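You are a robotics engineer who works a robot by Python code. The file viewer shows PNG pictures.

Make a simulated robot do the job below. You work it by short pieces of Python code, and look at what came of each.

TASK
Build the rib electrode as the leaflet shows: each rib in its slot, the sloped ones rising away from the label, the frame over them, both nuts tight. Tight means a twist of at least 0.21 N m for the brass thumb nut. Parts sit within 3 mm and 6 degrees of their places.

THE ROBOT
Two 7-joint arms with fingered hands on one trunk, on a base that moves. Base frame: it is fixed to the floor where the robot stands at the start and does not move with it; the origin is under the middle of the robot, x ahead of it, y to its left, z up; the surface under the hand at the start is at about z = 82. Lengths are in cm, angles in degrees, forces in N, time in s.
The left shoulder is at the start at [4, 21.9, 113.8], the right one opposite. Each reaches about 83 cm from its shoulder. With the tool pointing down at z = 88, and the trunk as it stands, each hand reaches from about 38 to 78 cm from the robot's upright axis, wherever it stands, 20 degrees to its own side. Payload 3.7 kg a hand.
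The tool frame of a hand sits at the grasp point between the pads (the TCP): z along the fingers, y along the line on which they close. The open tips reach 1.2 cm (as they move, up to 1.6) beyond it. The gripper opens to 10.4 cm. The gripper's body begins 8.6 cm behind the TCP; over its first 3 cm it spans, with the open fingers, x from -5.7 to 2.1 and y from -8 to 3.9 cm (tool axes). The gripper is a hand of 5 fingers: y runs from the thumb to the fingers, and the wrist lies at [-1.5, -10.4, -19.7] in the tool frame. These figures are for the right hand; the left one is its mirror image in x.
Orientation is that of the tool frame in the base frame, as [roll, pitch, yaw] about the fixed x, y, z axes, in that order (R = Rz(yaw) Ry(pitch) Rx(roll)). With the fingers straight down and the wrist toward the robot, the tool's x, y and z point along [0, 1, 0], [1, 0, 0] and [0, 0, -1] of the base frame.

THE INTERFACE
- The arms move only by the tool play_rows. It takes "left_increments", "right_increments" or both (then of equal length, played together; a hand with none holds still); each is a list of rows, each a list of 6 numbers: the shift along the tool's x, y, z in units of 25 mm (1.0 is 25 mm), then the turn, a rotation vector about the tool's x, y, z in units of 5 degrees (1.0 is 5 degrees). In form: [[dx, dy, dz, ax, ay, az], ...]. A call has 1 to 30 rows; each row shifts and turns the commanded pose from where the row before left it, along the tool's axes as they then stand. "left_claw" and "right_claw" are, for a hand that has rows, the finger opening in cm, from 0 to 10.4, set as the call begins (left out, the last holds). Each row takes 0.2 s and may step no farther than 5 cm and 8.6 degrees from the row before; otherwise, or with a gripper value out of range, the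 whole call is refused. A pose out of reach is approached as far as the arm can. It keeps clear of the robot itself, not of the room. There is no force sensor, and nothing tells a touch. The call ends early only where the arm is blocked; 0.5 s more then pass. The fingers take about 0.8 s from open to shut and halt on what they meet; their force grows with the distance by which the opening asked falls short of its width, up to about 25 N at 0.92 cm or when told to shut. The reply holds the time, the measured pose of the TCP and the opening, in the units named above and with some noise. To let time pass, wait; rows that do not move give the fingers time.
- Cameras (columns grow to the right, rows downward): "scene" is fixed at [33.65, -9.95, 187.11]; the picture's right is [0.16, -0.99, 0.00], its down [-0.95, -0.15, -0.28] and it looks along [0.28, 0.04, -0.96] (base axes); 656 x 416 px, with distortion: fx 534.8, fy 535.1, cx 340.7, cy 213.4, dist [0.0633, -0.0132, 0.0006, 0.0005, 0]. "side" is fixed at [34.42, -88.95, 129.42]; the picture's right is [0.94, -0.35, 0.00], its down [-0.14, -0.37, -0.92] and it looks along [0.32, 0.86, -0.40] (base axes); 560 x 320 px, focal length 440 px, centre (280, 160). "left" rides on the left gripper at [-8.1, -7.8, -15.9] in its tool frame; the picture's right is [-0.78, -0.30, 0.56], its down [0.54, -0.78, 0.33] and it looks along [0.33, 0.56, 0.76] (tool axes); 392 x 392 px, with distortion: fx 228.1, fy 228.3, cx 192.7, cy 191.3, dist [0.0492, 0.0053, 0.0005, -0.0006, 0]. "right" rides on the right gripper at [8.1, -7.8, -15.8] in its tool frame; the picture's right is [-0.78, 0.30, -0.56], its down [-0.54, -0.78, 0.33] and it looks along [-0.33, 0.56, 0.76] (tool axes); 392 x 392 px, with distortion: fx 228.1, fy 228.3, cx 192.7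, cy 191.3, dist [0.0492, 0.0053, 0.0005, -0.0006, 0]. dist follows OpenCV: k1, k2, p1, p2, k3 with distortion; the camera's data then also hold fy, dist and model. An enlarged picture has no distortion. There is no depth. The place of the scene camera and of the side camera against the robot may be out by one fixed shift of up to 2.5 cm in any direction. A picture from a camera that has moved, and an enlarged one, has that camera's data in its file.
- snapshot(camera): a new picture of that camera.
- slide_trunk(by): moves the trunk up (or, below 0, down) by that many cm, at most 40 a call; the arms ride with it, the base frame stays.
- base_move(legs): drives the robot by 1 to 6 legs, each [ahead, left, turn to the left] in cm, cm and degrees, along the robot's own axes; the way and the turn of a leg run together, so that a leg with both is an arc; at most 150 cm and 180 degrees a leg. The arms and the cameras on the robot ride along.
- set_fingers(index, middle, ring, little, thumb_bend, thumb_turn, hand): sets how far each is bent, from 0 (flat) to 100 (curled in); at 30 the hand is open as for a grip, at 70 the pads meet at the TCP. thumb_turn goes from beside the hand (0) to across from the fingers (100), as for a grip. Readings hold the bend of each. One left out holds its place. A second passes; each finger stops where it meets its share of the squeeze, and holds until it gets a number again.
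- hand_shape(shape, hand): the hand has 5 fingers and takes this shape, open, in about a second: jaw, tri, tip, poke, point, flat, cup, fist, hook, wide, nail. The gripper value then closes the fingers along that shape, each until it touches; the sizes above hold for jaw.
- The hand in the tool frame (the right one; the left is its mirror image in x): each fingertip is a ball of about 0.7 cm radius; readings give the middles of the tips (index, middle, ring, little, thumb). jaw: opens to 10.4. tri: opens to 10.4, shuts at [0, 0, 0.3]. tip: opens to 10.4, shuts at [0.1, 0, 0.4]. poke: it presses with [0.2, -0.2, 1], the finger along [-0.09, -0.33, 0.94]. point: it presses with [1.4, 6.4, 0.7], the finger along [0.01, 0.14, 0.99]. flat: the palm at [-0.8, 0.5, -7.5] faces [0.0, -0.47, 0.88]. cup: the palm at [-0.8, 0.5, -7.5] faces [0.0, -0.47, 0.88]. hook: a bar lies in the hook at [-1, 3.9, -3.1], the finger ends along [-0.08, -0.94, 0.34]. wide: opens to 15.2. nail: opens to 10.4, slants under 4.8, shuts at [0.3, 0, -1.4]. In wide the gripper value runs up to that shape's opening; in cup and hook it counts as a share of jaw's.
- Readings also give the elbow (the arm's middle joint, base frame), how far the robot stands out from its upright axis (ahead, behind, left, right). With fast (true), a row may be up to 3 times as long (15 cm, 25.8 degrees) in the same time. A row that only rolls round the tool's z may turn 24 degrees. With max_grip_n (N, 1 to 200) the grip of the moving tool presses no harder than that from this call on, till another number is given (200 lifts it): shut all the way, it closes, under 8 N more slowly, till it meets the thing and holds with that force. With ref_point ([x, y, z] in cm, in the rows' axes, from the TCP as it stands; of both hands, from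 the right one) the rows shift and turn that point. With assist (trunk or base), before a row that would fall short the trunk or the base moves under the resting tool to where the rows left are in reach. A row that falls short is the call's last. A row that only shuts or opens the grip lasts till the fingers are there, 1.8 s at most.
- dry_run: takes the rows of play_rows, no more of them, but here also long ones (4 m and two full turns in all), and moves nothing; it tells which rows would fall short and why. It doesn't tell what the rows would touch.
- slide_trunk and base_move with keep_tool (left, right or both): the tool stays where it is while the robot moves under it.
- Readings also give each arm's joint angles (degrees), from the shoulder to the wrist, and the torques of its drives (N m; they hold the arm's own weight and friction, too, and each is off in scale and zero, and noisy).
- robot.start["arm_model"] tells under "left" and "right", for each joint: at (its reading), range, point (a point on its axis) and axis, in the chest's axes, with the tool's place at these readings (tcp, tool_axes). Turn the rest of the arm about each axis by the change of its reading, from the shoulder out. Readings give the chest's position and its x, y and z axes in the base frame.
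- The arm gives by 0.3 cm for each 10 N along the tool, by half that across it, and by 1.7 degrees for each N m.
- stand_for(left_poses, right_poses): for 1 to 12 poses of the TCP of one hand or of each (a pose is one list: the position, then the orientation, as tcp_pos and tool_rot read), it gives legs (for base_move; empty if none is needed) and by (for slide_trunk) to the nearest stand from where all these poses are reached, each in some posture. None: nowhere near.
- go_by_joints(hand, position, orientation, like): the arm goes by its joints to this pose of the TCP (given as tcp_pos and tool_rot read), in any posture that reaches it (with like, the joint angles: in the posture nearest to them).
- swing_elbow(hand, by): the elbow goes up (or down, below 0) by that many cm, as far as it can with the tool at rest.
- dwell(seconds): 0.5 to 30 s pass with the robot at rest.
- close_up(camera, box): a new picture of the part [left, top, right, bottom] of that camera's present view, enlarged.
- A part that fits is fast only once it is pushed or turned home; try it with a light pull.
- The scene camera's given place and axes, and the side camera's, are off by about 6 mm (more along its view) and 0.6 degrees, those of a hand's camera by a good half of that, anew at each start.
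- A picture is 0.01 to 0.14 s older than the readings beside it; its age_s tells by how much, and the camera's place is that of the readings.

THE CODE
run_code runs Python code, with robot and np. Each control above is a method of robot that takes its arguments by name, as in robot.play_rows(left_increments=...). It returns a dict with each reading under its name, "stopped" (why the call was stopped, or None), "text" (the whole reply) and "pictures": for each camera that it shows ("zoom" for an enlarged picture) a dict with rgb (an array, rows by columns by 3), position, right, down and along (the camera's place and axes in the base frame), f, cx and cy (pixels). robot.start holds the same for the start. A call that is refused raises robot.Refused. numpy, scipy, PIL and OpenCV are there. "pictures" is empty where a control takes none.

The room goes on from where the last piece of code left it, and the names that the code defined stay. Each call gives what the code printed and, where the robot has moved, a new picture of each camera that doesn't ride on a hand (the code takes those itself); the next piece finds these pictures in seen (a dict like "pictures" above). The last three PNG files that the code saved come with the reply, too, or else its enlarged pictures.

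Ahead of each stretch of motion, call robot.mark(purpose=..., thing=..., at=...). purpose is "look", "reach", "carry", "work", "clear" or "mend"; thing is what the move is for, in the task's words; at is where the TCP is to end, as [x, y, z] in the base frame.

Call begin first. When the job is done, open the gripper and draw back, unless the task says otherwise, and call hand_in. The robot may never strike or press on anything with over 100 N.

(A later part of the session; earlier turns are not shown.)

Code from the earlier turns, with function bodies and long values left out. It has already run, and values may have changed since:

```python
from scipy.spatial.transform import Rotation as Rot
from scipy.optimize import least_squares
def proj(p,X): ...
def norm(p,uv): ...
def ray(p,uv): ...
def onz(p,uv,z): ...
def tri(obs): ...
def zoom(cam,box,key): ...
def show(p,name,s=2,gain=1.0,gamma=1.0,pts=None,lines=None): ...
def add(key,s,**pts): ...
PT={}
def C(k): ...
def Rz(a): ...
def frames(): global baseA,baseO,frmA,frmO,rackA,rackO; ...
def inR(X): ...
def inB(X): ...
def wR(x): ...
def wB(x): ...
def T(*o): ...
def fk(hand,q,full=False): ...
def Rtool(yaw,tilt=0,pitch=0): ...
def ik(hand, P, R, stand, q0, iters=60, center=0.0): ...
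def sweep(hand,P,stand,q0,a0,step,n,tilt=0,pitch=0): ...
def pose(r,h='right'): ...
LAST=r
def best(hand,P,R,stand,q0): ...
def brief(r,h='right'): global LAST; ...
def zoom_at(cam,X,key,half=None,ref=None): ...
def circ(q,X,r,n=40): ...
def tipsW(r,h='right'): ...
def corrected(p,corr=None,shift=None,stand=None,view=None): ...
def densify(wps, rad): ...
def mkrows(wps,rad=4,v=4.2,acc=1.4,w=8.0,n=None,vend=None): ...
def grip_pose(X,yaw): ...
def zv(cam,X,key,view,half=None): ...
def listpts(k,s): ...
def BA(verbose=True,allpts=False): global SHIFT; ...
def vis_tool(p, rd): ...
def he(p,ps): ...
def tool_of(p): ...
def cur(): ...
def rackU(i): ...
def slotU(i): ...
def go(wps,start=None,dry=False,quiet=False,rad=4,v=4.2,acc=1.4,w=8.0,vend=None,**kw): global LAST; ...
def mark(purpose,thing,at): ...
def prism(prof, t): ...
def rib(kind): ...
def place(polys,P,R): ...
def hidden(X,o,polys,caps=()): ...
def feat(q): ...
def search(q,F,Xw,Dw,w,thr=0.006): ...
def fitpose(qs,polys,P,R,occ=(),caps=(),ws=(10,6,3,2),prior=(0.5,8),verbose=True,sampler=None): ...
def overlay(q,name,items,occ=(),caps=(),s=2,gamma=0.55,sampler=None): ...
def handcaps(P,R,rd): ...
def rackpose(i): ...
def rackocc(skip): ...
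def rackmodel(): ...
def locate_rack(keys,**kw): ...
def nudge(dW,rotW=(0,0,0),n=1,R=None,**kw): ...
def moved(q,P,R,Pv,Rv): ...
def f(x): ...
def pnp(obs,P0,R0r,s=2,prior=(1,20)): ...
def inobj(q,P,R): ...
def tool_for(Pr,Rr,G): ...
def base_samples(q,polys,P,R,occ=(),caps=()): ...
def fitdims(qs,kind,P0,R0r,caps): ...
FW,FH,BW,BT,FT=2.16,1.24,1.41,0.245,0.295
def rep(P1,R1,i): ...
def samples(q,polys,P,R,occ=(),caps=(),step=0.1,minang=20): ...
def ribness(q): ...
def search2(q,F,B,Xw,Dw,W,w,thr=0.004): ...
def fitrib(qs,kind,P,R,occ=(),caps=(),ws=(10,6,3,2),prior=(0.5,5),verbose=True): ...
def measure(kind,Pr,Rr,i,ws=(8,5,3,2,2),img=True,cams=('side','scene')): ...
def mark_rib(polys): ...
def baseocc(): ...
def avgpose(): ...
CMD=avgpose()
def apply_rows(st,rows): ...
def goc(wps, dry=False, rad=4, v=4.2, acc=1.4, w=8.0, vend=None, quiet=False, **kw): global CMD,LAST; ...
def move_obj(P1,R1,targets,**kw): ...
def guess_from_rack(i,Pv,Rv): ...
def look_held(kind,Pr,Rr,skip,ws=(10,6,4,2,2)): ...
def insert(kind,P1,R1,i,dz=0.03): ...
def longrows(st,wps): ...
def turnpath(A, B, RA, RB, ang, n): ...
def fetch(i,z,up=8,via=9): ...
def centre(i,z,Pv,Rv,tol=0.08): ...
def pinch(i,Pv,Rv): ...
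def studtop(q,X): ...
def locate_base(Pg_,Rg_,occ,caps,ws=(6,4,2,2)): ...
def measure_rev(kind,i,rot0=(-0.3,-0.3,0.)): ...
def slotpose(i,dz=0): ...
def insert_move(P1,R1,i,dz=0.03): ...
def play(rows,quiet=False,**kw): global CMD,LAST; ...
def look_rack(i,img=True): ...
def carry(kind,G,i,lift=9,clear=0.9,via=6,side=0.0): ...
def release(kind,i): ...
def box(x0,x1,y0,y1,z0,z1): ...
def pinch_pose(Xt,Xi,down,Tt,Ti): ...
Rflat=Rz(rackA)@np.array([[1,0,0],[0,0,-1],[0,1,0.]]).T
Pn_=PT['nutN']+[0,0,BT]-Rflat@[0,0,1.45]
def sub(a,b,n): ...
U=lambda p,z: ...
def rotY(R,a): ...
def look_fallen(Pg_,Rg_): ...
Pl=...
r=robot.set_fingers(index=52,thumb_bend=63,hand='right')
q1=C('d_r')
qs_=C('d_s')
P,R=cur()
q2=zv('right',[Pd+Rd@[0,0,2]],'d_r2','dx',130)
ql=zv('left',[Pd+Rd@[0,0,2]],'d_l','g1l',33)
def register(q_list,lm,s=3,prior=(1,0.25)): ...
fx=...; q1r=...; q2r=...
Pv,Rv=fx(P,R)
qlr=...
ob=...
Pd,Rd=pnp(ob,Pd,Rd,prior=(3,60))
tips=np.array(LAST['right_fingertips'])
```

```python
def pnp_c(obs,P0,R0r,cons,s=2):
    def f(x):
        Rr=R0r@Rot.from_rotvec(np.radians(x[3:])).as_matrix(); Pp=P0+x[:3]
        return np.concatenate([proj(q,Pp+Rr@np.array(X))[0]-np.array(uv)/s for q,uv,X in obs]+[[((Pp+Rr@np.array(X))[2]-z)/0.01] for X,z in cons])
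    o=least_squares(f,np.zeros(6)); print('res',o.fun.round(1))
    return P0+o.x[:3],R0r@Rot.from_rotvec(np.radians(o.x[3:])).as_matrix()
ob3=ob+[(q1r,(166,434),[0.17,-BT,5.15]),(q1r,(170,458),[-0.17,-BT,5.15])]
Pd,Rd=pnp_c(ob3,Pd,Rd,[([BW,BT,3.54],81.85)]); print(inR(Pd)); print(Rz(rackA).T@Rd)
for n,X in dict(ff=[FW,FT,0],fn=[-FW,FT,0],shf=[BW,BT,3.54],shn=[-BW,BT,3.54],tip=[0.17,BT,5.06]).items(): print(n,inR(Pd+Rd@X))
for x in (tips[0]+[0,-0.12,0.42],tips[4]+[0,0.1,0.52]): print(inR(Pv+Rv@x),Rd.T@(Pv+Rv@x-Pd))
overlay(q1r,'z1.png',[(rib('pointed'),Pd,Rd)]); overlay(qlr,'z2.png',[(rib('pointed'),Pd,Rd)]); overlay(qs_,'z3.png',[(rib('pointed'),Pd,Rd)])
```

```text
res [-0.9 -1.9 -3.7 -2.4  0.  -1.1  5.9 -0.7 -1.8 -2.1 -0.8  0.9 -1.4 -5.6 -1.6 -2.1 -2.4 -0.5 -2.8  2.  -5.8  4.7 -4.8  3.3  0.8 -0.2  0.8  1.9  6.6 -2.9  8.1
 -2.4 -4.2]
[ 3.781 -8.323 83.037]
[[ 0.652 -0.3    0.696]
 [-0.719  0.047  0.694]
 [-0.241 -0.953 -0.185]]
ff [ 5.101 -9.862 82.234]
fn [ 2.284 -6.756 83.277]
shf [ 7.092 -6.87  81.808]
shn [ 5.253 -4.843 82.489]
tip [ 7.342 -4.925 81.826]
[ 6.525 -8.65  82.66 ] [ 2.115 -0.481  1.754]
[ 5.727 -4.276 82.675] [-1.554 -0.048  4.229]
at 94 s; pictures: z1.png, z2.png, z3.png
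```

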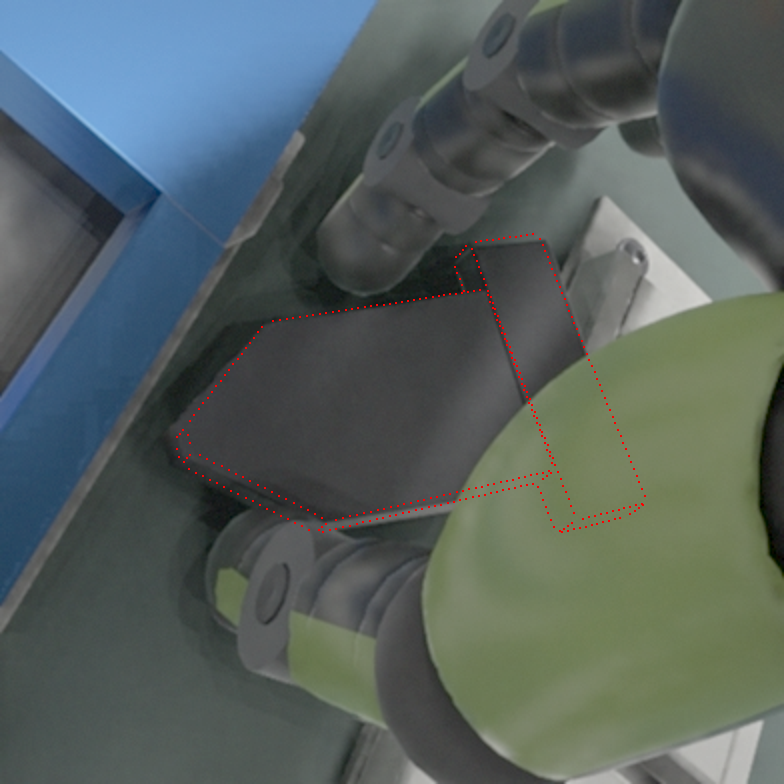

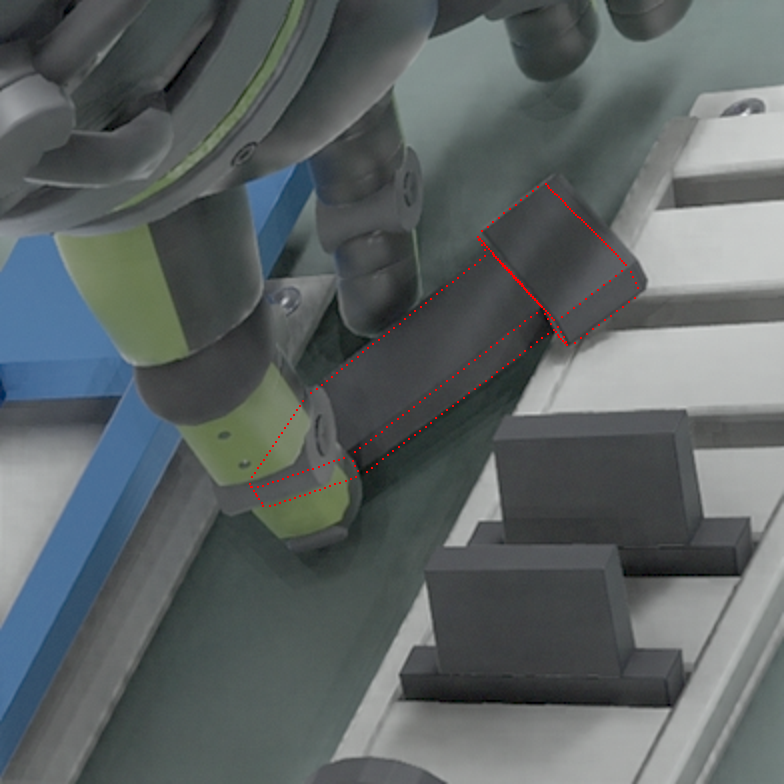

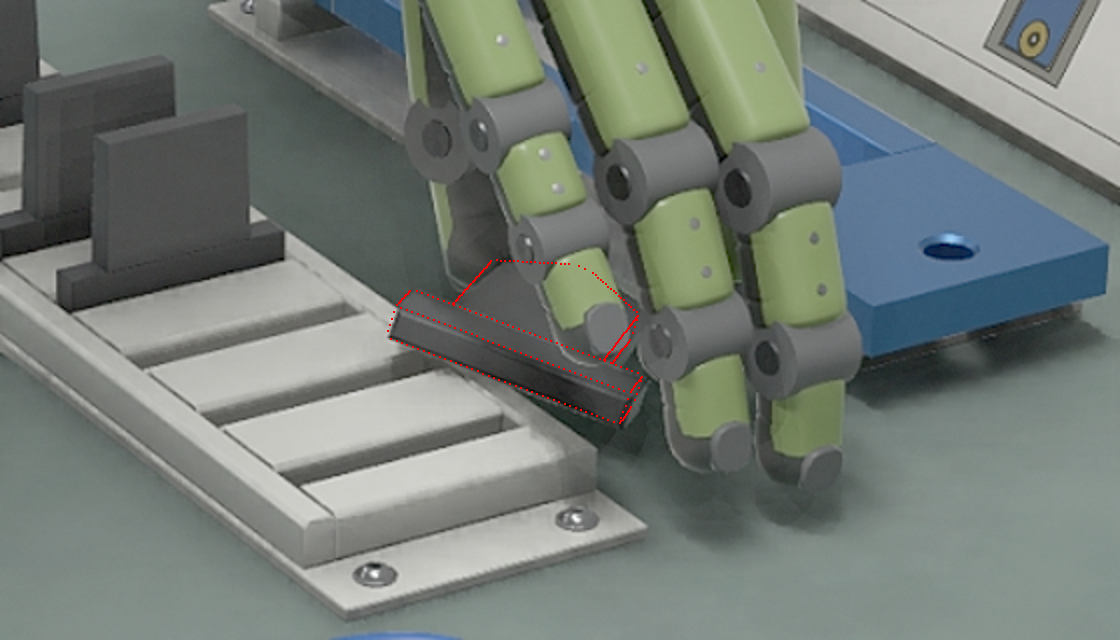

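```python
r=goc([U(CMD,-0.13)],v=0.3,acc=0.3,quiet=True)
r=robot.set_fingers(index=64,thumb_bend=66,hand='right'); brief(r)
def three(X,gam=0.5):
    a=zv('right',[X],'d_r','dx',60); show(a,'z1.png',gamma=gam)
    b=zv('left',[X],'d_l','g1l',33); show(b,'z2.png',gamma=gam)
    c=zv('side',[X],'d_s','',40); show(c,'z3.png',gamma=gam)
three(Pd+Rd@[0,0,2])
```

```text
1 rows; cam-cmd [-0.175  0.14  -0.043] read-cmd [-0.196 -0.004 -0.017] [-0.491  0.055  0.349]
t 95.4 stopped None | pos [75.34, 3.94, 83.39] rot [-179.2, 3.7, 17.0] w 2.73 fingers [53.0, 18.0, 18.0, 18.0, 66.0, 99.0]
 tips [0.64, 2.9, 0.33] [0.4, -1.28, 0.25] mid [-1.09, 8.0, -0.12] q [75.4, -10.4, -100.5, 25.8, -118.4, 95.8, -58.2] elbow [51.48, -5.8, 111.68]
 tau [14.79, -2.63, 1.78, -0.71, -0.17, -0.23, -0.09] base [15.49, 2.42, 9.7] chest [15.9, 2.61, 119.62]
at 95 s; pictures: scene, side, z1.png, z2.png, z3.png
```

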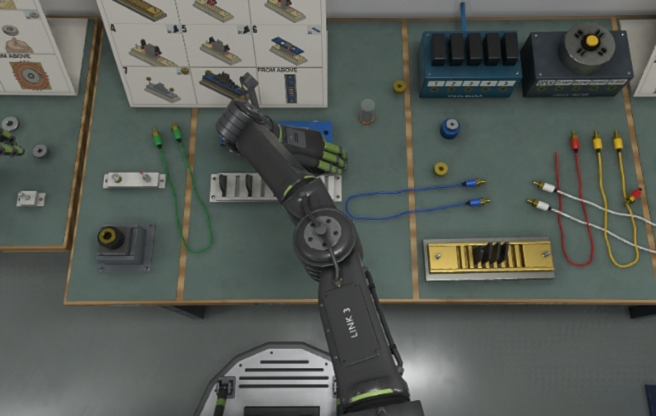

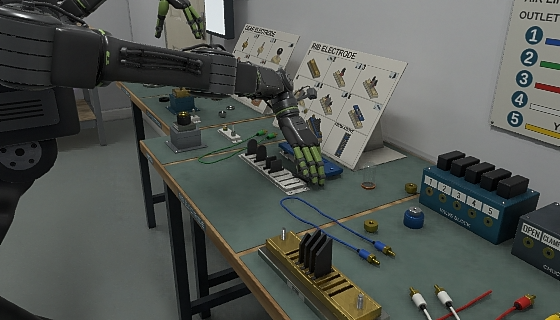

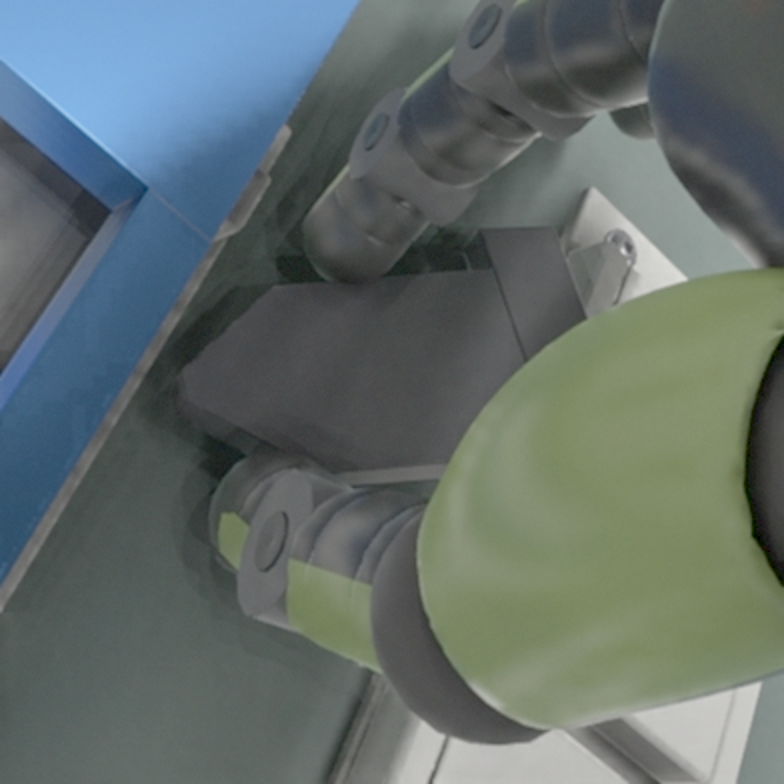

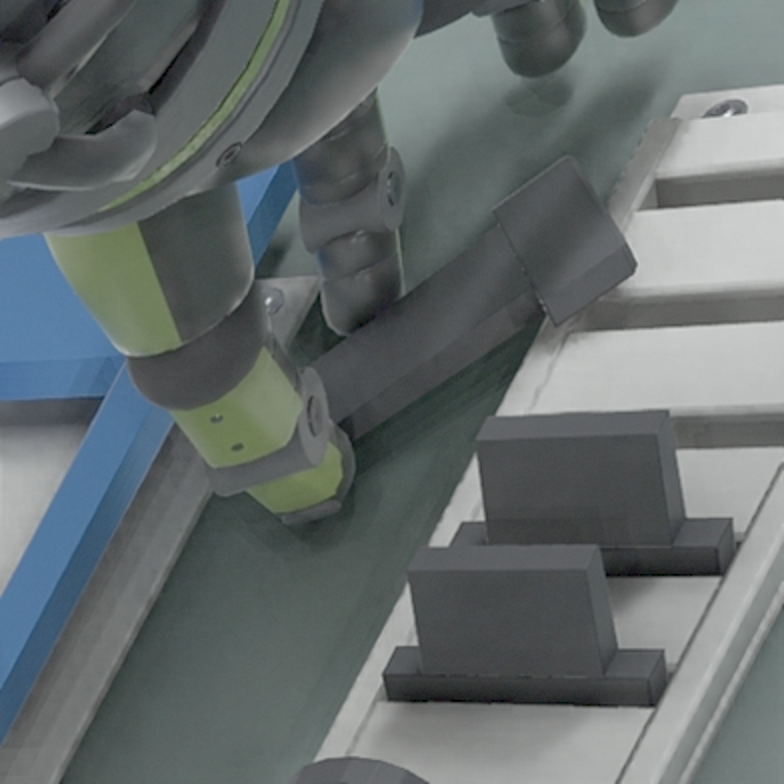

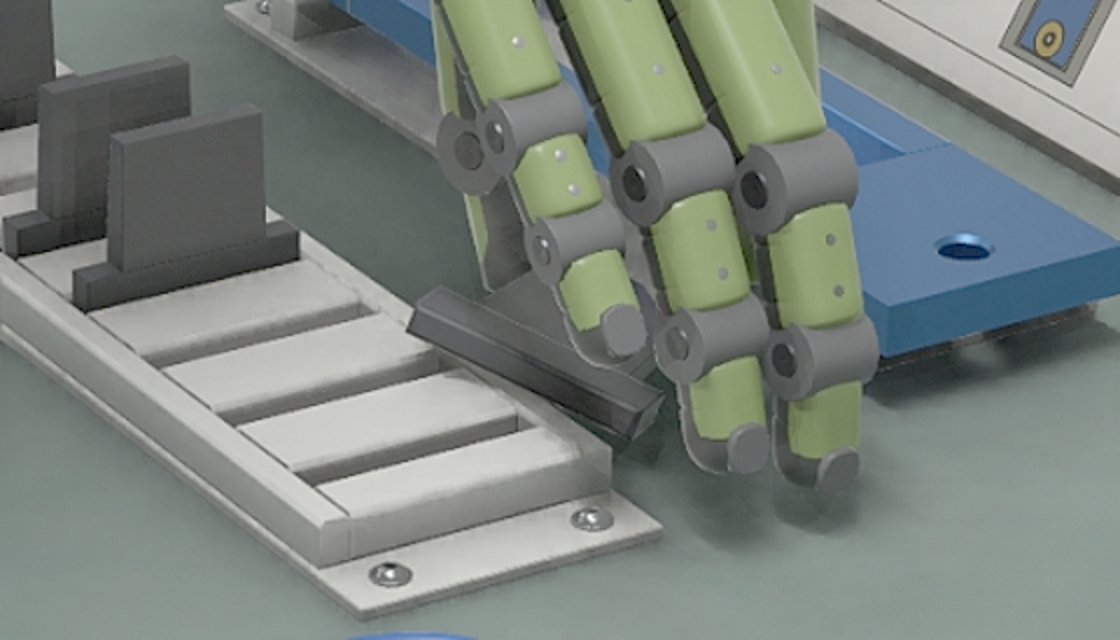

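```python
P,R=cur(); q1=C('d_r'); ql=C('d_l'); qs_=C('d_s')
(q1r,),fx=register([q1],[(q1,(592,187),PT['pBR']),(q1,(622,246),PT['sBR']),(q1,(147,187),onz(q2r,np.array([428,452])/3,PT['fFR'][2]))],s=2,prior=(0.2,0.15))
Pv,Rv=fx(P,R); print('vis-cmd',Pv-CMD[0])
(qlr,),_=register([ql],[(ql,(682,94),PT['pBR']),(ql,(417,548),wR([BW,-BT,85.95])),(ql,(599,544),wR([-BW,-BT,85.95])),(ql,(487,417),wR([BW,rackU(6)-BT,85.95])),(ql,(669,411),wR([-BW,rackU(6)-BT,85.95]))],s=2,prior=(0.3,0.1))
F={'ffT':[(q1r,(482,229)),(qlr,(493,209))],'ffB':[(q1r,(556,226)),(qlr,(568,155)),(qs_,(641,417))],'fnB':[(qlr,(629,245)),(qs_,(416,307))],'fnT':[(qlr,(546,305)),(qs_,(438,286))],'shf':[(q1r,(274,285)),(qs_,(655,318))],
   'index':[(q1r,(351,234)),(qlr,(360,296))],'thumb':[(q1r,(266,515)),(qlr,(311,476)),(qs_,(520,255))]}
W={}
for n,o in F.items():
    X,e=tri([(q,np.array(u)/2) for q,u in o]); W[n]=X; print(n,inR(X),e)
ob=[(q,u,X) for n,X in dict(ffT=[FW,-FT,0],ffB=[FW,-FT,-FH],fnB=[-FW,-FT,-FH],fnT=[-FW,-FT,0]).items() for q,u in F[n]]+[(q1r,(274,285),[BW,-BT,3.54]),(q1r,(179,372),[0.17,-BT,5.1]),(q1r,(335,473),[-BW,-BT,3.54]),(q1r,(494,269),[BW,-BT,0])]
Pd,Rd=pnp_c(ob,Pd,Rd,[([BW,BT,3.54],81.85)]); print(inR(Pd)); print(Rz(rackA).T@Rd)
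tips=np.array(LAST['right_fingertips'])
for x in (tips[0]+[0,-0.12,0.42],tips[4]+[0,0.1,0.52]): print(inR(Pv+Rv@x),Rd.T@(Pv+Rv@x-Pd))
print(Rd.T@(W['index']-Pd),Rd.T@(W['thumb']-Pd))
```

```text
pnp res [-0.8 -1.5  0.9  0.1  0.1  0.5]
shift [ 0.027  0.207 -0.196]
vis-cmd [-0.225 -0.064  0.332]
pnp res [-0.2  0.2  1.1 -0.3 -0.4  0.6  0.1  0.1 -0.3 -0.6]
shift [-0.068 -0.049  0.271]
ffT [  4.916 -10.442  82.816] [0.005, 0.005]
ffB [  3.905 -11.35   83.001] [0.052, 0.048, 0.036]
fnB [ 1.451 -7.973 84.215] [0.027, 0.027]
fnT [ 2.472 -7.043 83.986] [0.044, 0.044]
shf [ 7.12  -7.379 82.437] [0.18, 0.18]
index [ 6.702 -8.86  82.619] [0.009, 0.009]
thumb [ 5.834 -4.605 82.781] [0.096, 0.101, 0.075]
res [-0.2 -0.4  0.2 -0.3 -3.5  0.1 -2.2  1.4 -0.2 -3.7 -3.2  1.5 -0.4 -0.6  0.8 -2.6 -0.4  1.9  2.9 -1.   6.8 -0.3 -2.5 -0.2  0.4  1.9 -1.4]
[ 3.589 -8.764 83.115]
[[ 0.573 -0.315  0.756]
 [-0.773  0.099  0.627]
 [-0.272 -0.944 -0.187]]
[ 6.684 -8.667 82.772] [ 1.792 -0.643  2.465]
[ 5.946 -4.769 82.819] [-1.656 -0.07   4.341]
[ 1.993 -0.523  2.386] [-1.836  0.017  4.367]
at 95 s; pictures: none, as the robot has not moved
```

```python
r=robot.set_fingers(index=64,thumb_bend=70,hand='right'); brief(r)
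three(Pd+Rd@[0,0,2])
```

```text
t 96.7 stopped None | pos [75.48, 3.82, 83.35] rot [-179.3, 3.7, 17.1] w 2.68 fingers [52.0, 18.0, 18.0, 18.0, 69.0, 99.0]
 tips [0.67, 2.9, 0.52] [0.4, -1.31, 0.41] mid [-1.09, 8.0, -0.12] q [75.5, -10.5, -100.5, 25.8, -118.5, 95.9, -58.2] elbow [51.48, -5.8, 111.68]
 tau [13.88, -1.94, 1.77, -0.68, 0.05, -0.26, -0.08] base [15.49, 2.43, 9.7] chest [15.89, 2.6, 119.62]
at 97 s; pictures: scene, side, z1.png, z2.png, z3.png
```

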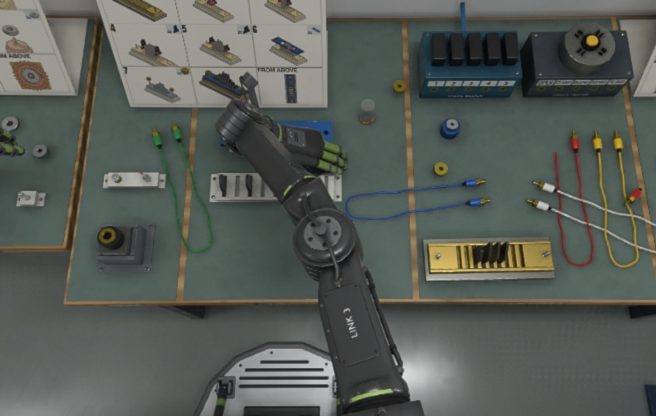

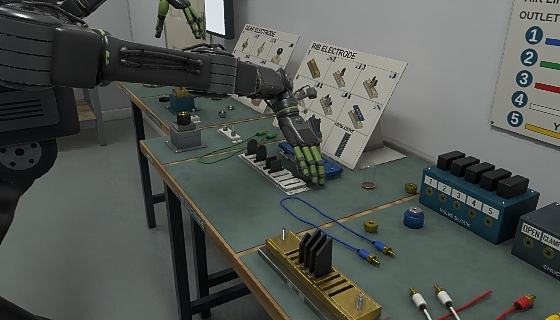

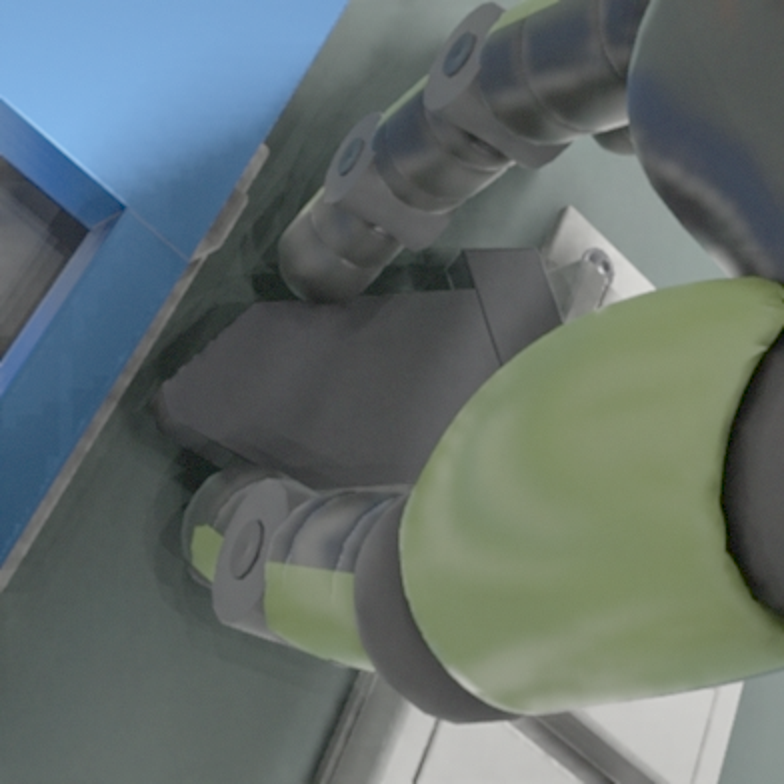

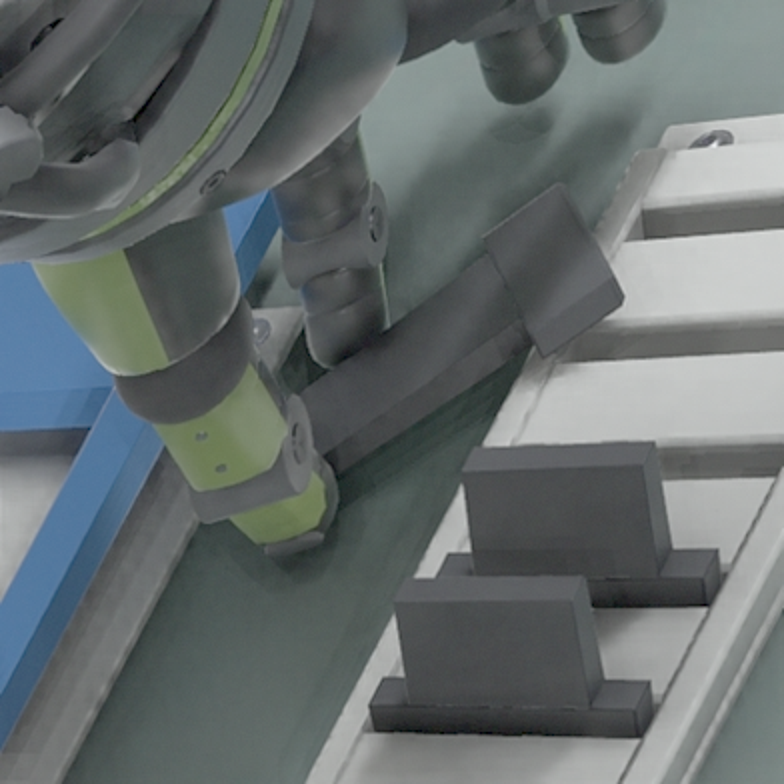

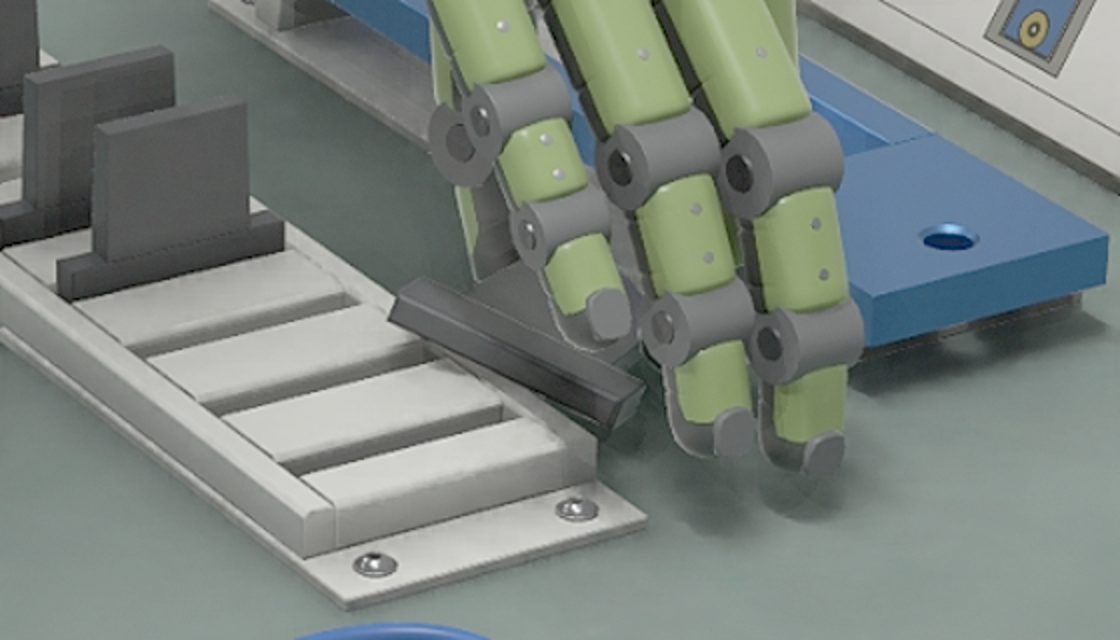

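```python
r=goc([U(CMD,2.0)],v=0.4,acc=0.2)
three(Pd+Rd@[0,0,2]+[0,0,1.7])
```

```text
t 98.3 stopped None | pos [75.28, 4.14, 85.08] rot [-178.9, 3.8, 17.2] w 2.02 fingers [53.0, 18.0, 18.0, 18.0, 71.0, 99.0]
 tips [0.62, 2.77, 0.62] [0.36, -0.65, 0.16] mid [-1.09, 8.0, -0.12] q [77.6, -7.8, -99.7, 31.6, -117.5, 98.5, -56.5] elbow [52.29, -7.33, 112.72]
 tau [17.52, -2.49, 2.36, -1.11, -0.57, 0.36, -0.08] base [15.49, 2.43, 9.7] chest [16.1, 2.61, 119.66]
6 rows; cam-cmd [-0.16   0.113 -0.083] read-cmd [-0.086  0.126 -0.187] [-0.234  0.239  0.331]
at 98 s; pictures: scene, side, z1.png, z2.png, z3.png
```

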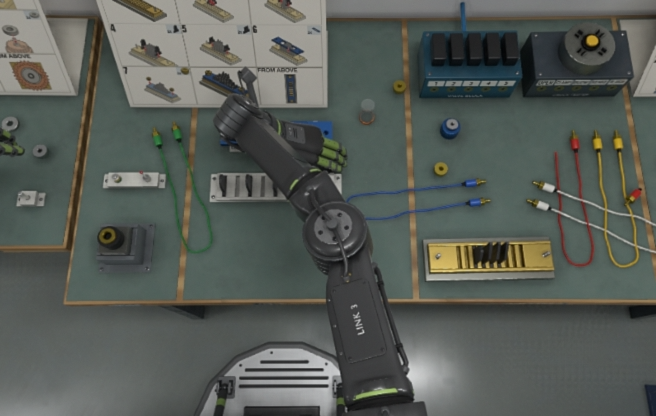

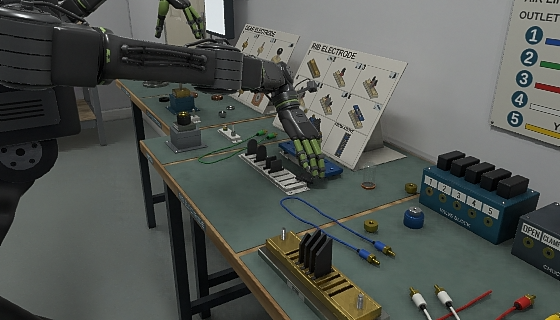

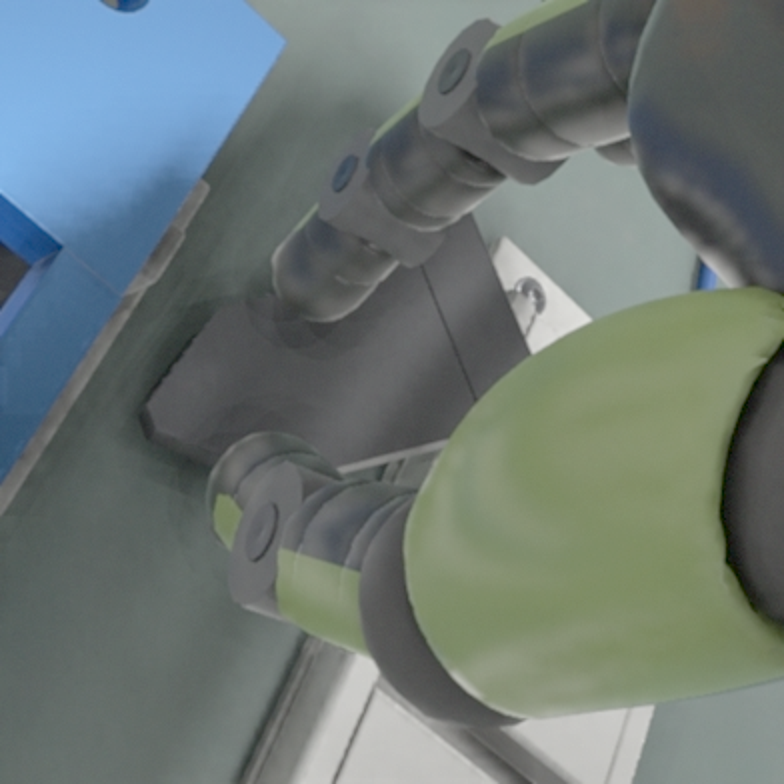

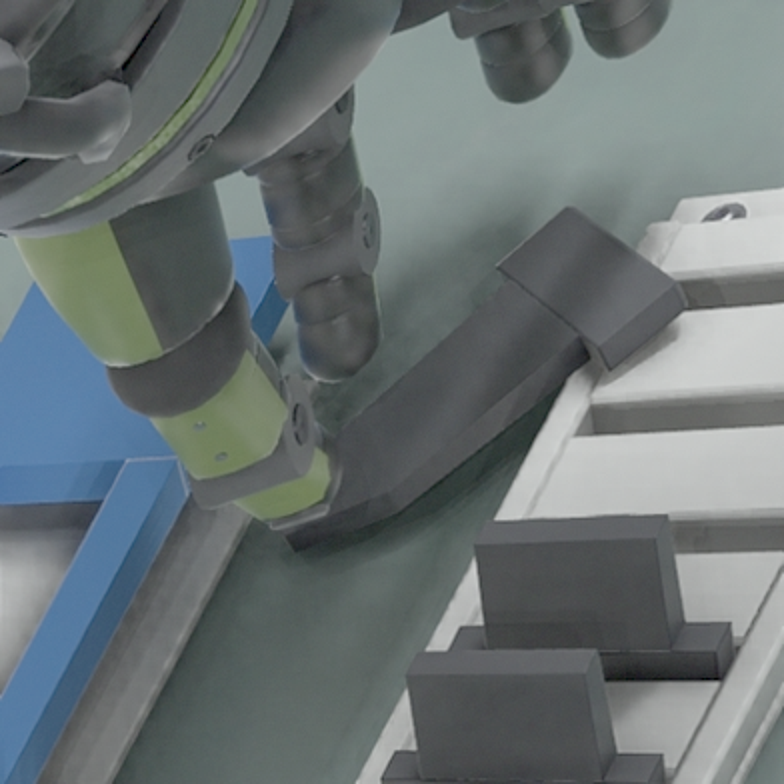

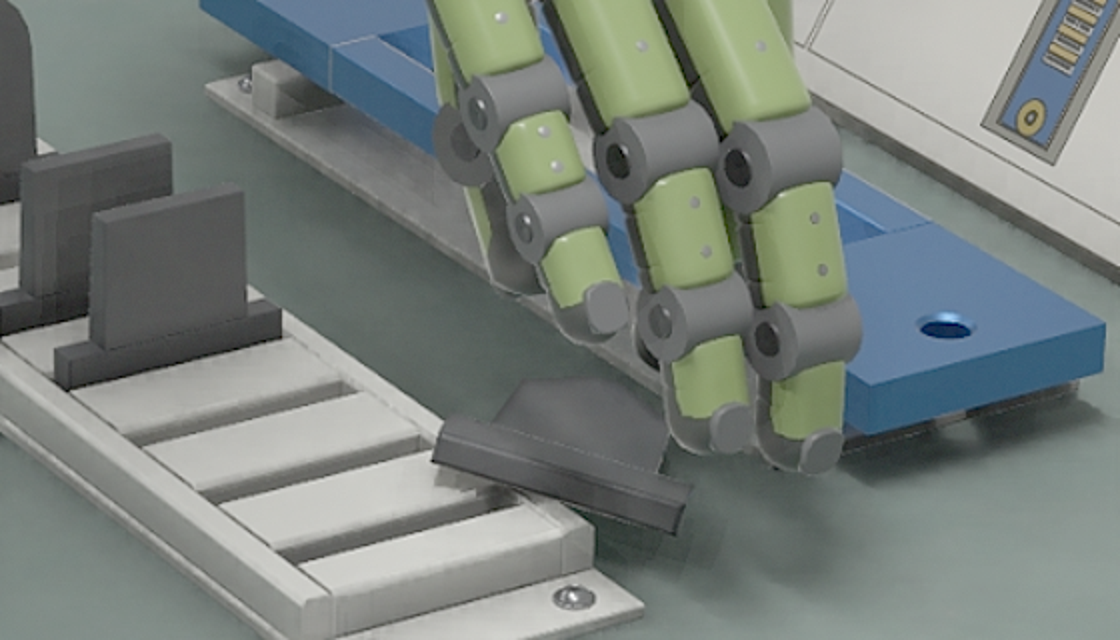

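```python
P,R=cur(); q1=C('d_r'); ql=C('d_l'); qs_=C('d_s')
(q1r,),fx=register([q1],[(q1,(502,236),PT['pBR']),(q1,(531,294),PT['sBR']),(q1,(286,42),PT['fFR']),(q1,(62,245),onz(q2r,np.array([428,452])/3,PT['fFR'][2]))],s=2,prior=(0.2,0.15))
Pv,Rv=fx(P,R); print('vis-cmd',Pv-CMD[0])
(qlr,),_=register([ql],[(ql,(680,199),PT['pBR']),(ql,(414,653),wR([BW,-BT,85.95])),(ql,(597,649),wR([-BW,-BT,85.95])),(ql,(485,522),wR([BW,rackU(6)-BT,85.95])),(ql,(667,516),wR([-BW,rackU(6)-BT,85.95]))],s=2,prior=(0.3,0.1))
ob=[(qlr,(497,267),[FW,-FT,0]),(qlr,(569,206),[FW,-FT,-FH]),(qlr,(678,283),[-FW,-FT,-FH]),(qlr,(599,347),[-FW,-FT,0]),(qlr,(388,493),[-BW,-BT,3.54]),(qlr,(290,536),[-0.17,-BT,5.1]),
 (qs_,(438,437),[-FW,-FT,-FH]),(qs_,(431,461),[-FW,FT,-FH]),(qs_,(682,507),[FW,-FT,-FH]),(qs_,(676,534),[FW,FT,-FH]),(qs_,(694,487),[FW,-FT,0]),(qs_,(521,380),[-BW,-BT,3.54]),(qs_,(451,417),[-FW,-FT,0]),
 (q1r,(144,406),[0.17,-BT,5.1]),(q1r,(153,427),[-0.17,-BT,5.1]),(q1r,(226,298),[BW,-BT,3.54])]
Pd,Rd=pnp_c(ob,Pd,Rd,[]); 
def ribinfo():
    print(inR(Pd)); print(Rz(rackA).T@Rd)
    for n,X in dict(ff=[FW,FT,0],ffb=[FW,FT,-FH],fn=[-FW,FT,0],fnb=[-FW,FT,-FH],shf=[BW,BT,3.54],shn=[-BW,BT,3.54],tip=[0.17,BT,5.06],com=[0,0,1.35]).items(): print(n,inR(Pd+Rd@X))
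ribinfo()
Pd,Rd=pnp_c(ob,Pd,Rd,[([0.17,BT,5.1],81.85)]); ribinfo()
overlay(qs_,'z1.png',[(rib('pointed'),Pd,Rd)])
```

```text
pnp res [-0.1 -0.8  0.7 -0.2 -0.3 -0.1  0.   0.9]
shift [ 0.069  0.047 -0.316]
vis-cmd [-0.239  0.065  0.229]
pnp res [-0.2 -0.   1.4 -0.3 -0.4  0.8 -0.   0.1 -0.2 -0.5]
shift [-0.043 -0.087  0.187]
res [ 0.3 -0.7 -3.   1.1 -4.4  2.  -0.1 -0.2  2.4  0.6 -0.1 -0.4  0.7 -2.2 -0.1  1.9  0.6 -1.2 -1.   1.4 -1.4  0.  -0.9  2.4 -0.4 -0.6  3.9 -2.4  2.9 -2.  -1.8
  2.5]
[  3.624 -10.035  83.007]
[[ 0.707 -0.286  0.646]
 [-0.678 -0.015  0.735]
 [-0.201 -0.958 -0.205]]
ff [  5.067 -11.503  82.291]
ffb [  4.266 -12.414  82.546]
fn [ 2.011 -8.575 83.158]
fnb [ 1.21  -9.487 83.412]
shf [ 6.839 -8.391 81.764]
shn [ 4.844 -6.48  82.33 ]
tip [ 6.944 -6.434 81.702]
com [ 4.496 -9.042 82.731]
res [-0.6 -0.4 -3.7  1.9 -4.   2.5 -0.  -0.3  1.5 -0.8 -1.6 -2.2  0.5 -1.6 -0.3  2.4  0.5 -1.3 -0.9  1.2 -1.5 -1.  -1.2 -0.4 -0.7 -0.8  5.2 -2.3  4.3 -1.8 -1.1
  2.4 -1.9]
[  3.634 -10.012  83.021]
[[ 0.713 -0.268  0.648]
 [-0.672 -0.     0.74 ]
 [-0.198 -0.963 -0.18 ]]
ff [  5.095 -11.464  82.309]
ffb [  4.292 -12.382  82.533]
fn [ 2.015 -8.559 83.164]
fnb [ 1.211 -9.477 83.388]
shf [ 6.867 -8.34  81.867]
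shn [ 4.856 -6.443 82.425]
tip [ 6.968 -6.381 81.838]
com [ 4.509 -9.012 82.777]
at 98 s; pictures: z1.png
```

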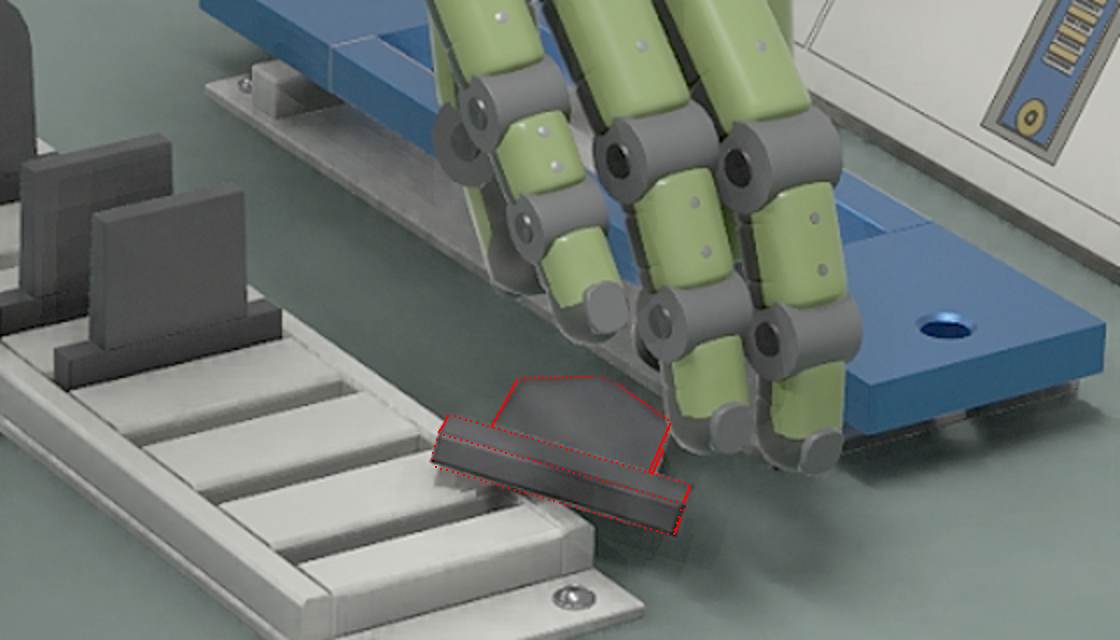

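```python
print(Pd,Rd,CMD, Rflat, Pn_)
three(Pd+Rd@[0,0,1.5])
```

```text
[73.741 -0.371 83.021] [[ 0.818 -0.264  0.512]
 [-0.541 -0.046  0.84 ]
 [-0.198 -0.963 -0.18 ]] (array([75.366,  4.014, 85.267]), array([[ 0.955,  0.289, -0.065],
       [ 0.29 , -0.957,  0.003],
       [-0.061, -0.022, -0.998]])) [[ 0.985  0.    -0.171]
 [ 0.171  0.     0.985]
 [ 0.    -1.     0.   ]] [ 77.99  -25.402  83.885]
at 98 s; pictures: z1.png, z2.png, z3.png
```

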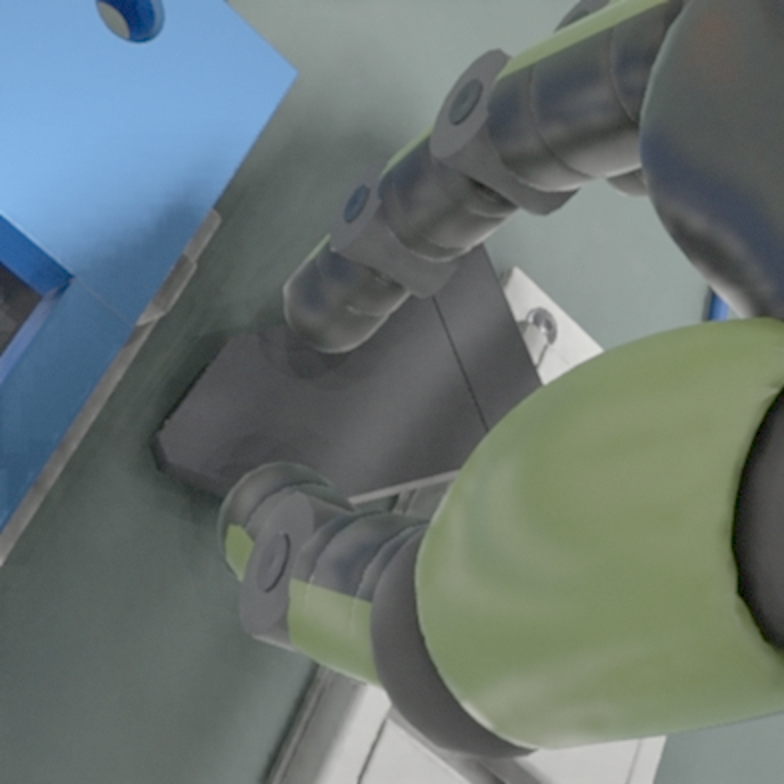

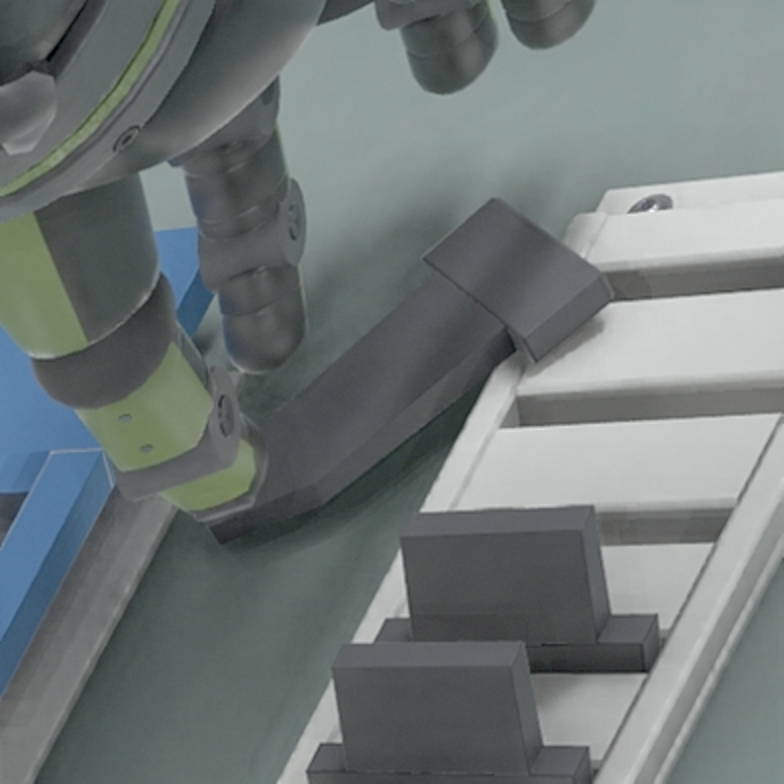

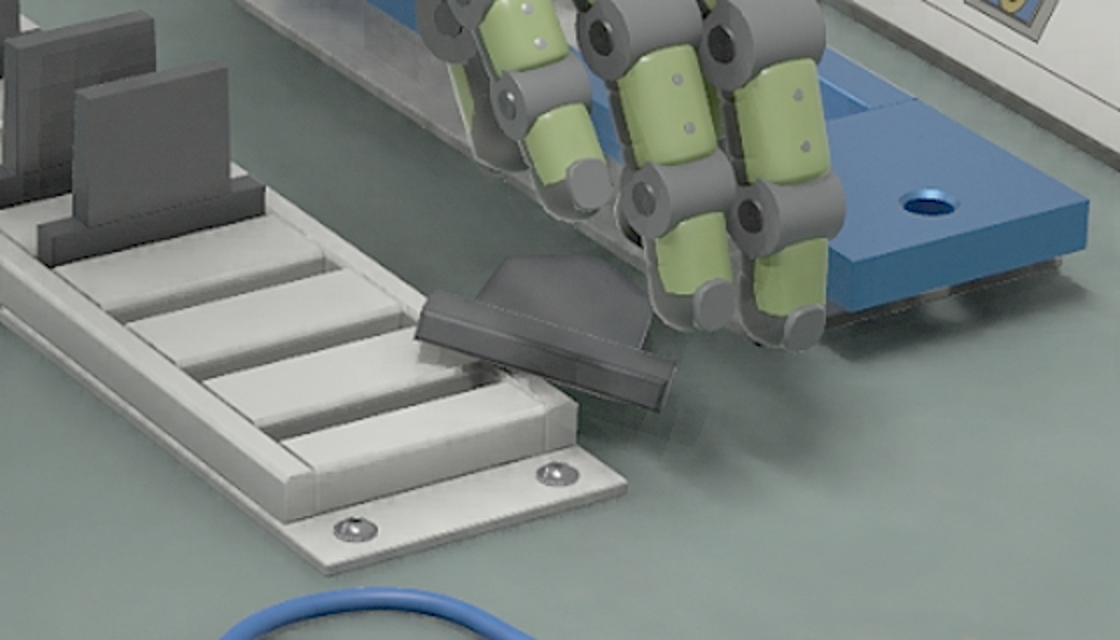

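```python
r=robot.snapshot(camera='scene'); print(r['text'])
show(r['pictures']['scene'],'z1.png')
r=robot.snapshot(camera='side'); show(r['pictures']['side'],'z2.png')
print(robot.start['arm_model']['right'])
```

```text
taken
{'at': [73.18, 55.19, -35.79, 100.98, -116.24, 100.15, -150.55], 'range': [[-66.0, 170.0], [-23.0, 147.0], [-147.0, 147.0], [2.0, 144.0], [-164.0, 164.0], [-115.0, 115.0], [-172.0, 172.0]], 'point': [[3.72, -14.98, 0.08], [3.72, -21.83, 0.08], [8.92, -29.65, -1.47], [22.45, -47.21, -3.81], [29.18, -44.16, 2.28], [40.65, -34.51, 15.39], [43.98, -34.51, 11.01]], 'axis': [[0.0, -1.0, 0.0007], [-0.2869, -0.0007, -0.9579], [0.5468, -0.8212, -0.1632], [-0.4703, -0.4625, 0.7516], [0.5759, 0.4845, 0.6584], [-0.3919, 0.8705, -0.2978], [0.6047, -0.0001, -0.7964]], 'slides': [False, False, False, False, False, False, False], 'tcp': [51.16, -33.01, -4.3], 'tool_axes': [[-0.0005, 1.0, -0.0006], [1.0, 0.0005, 0.0036], [0.0036, -0.0006, -1.0]]}
at 98 s; pictures: z1.png, z2.png
```

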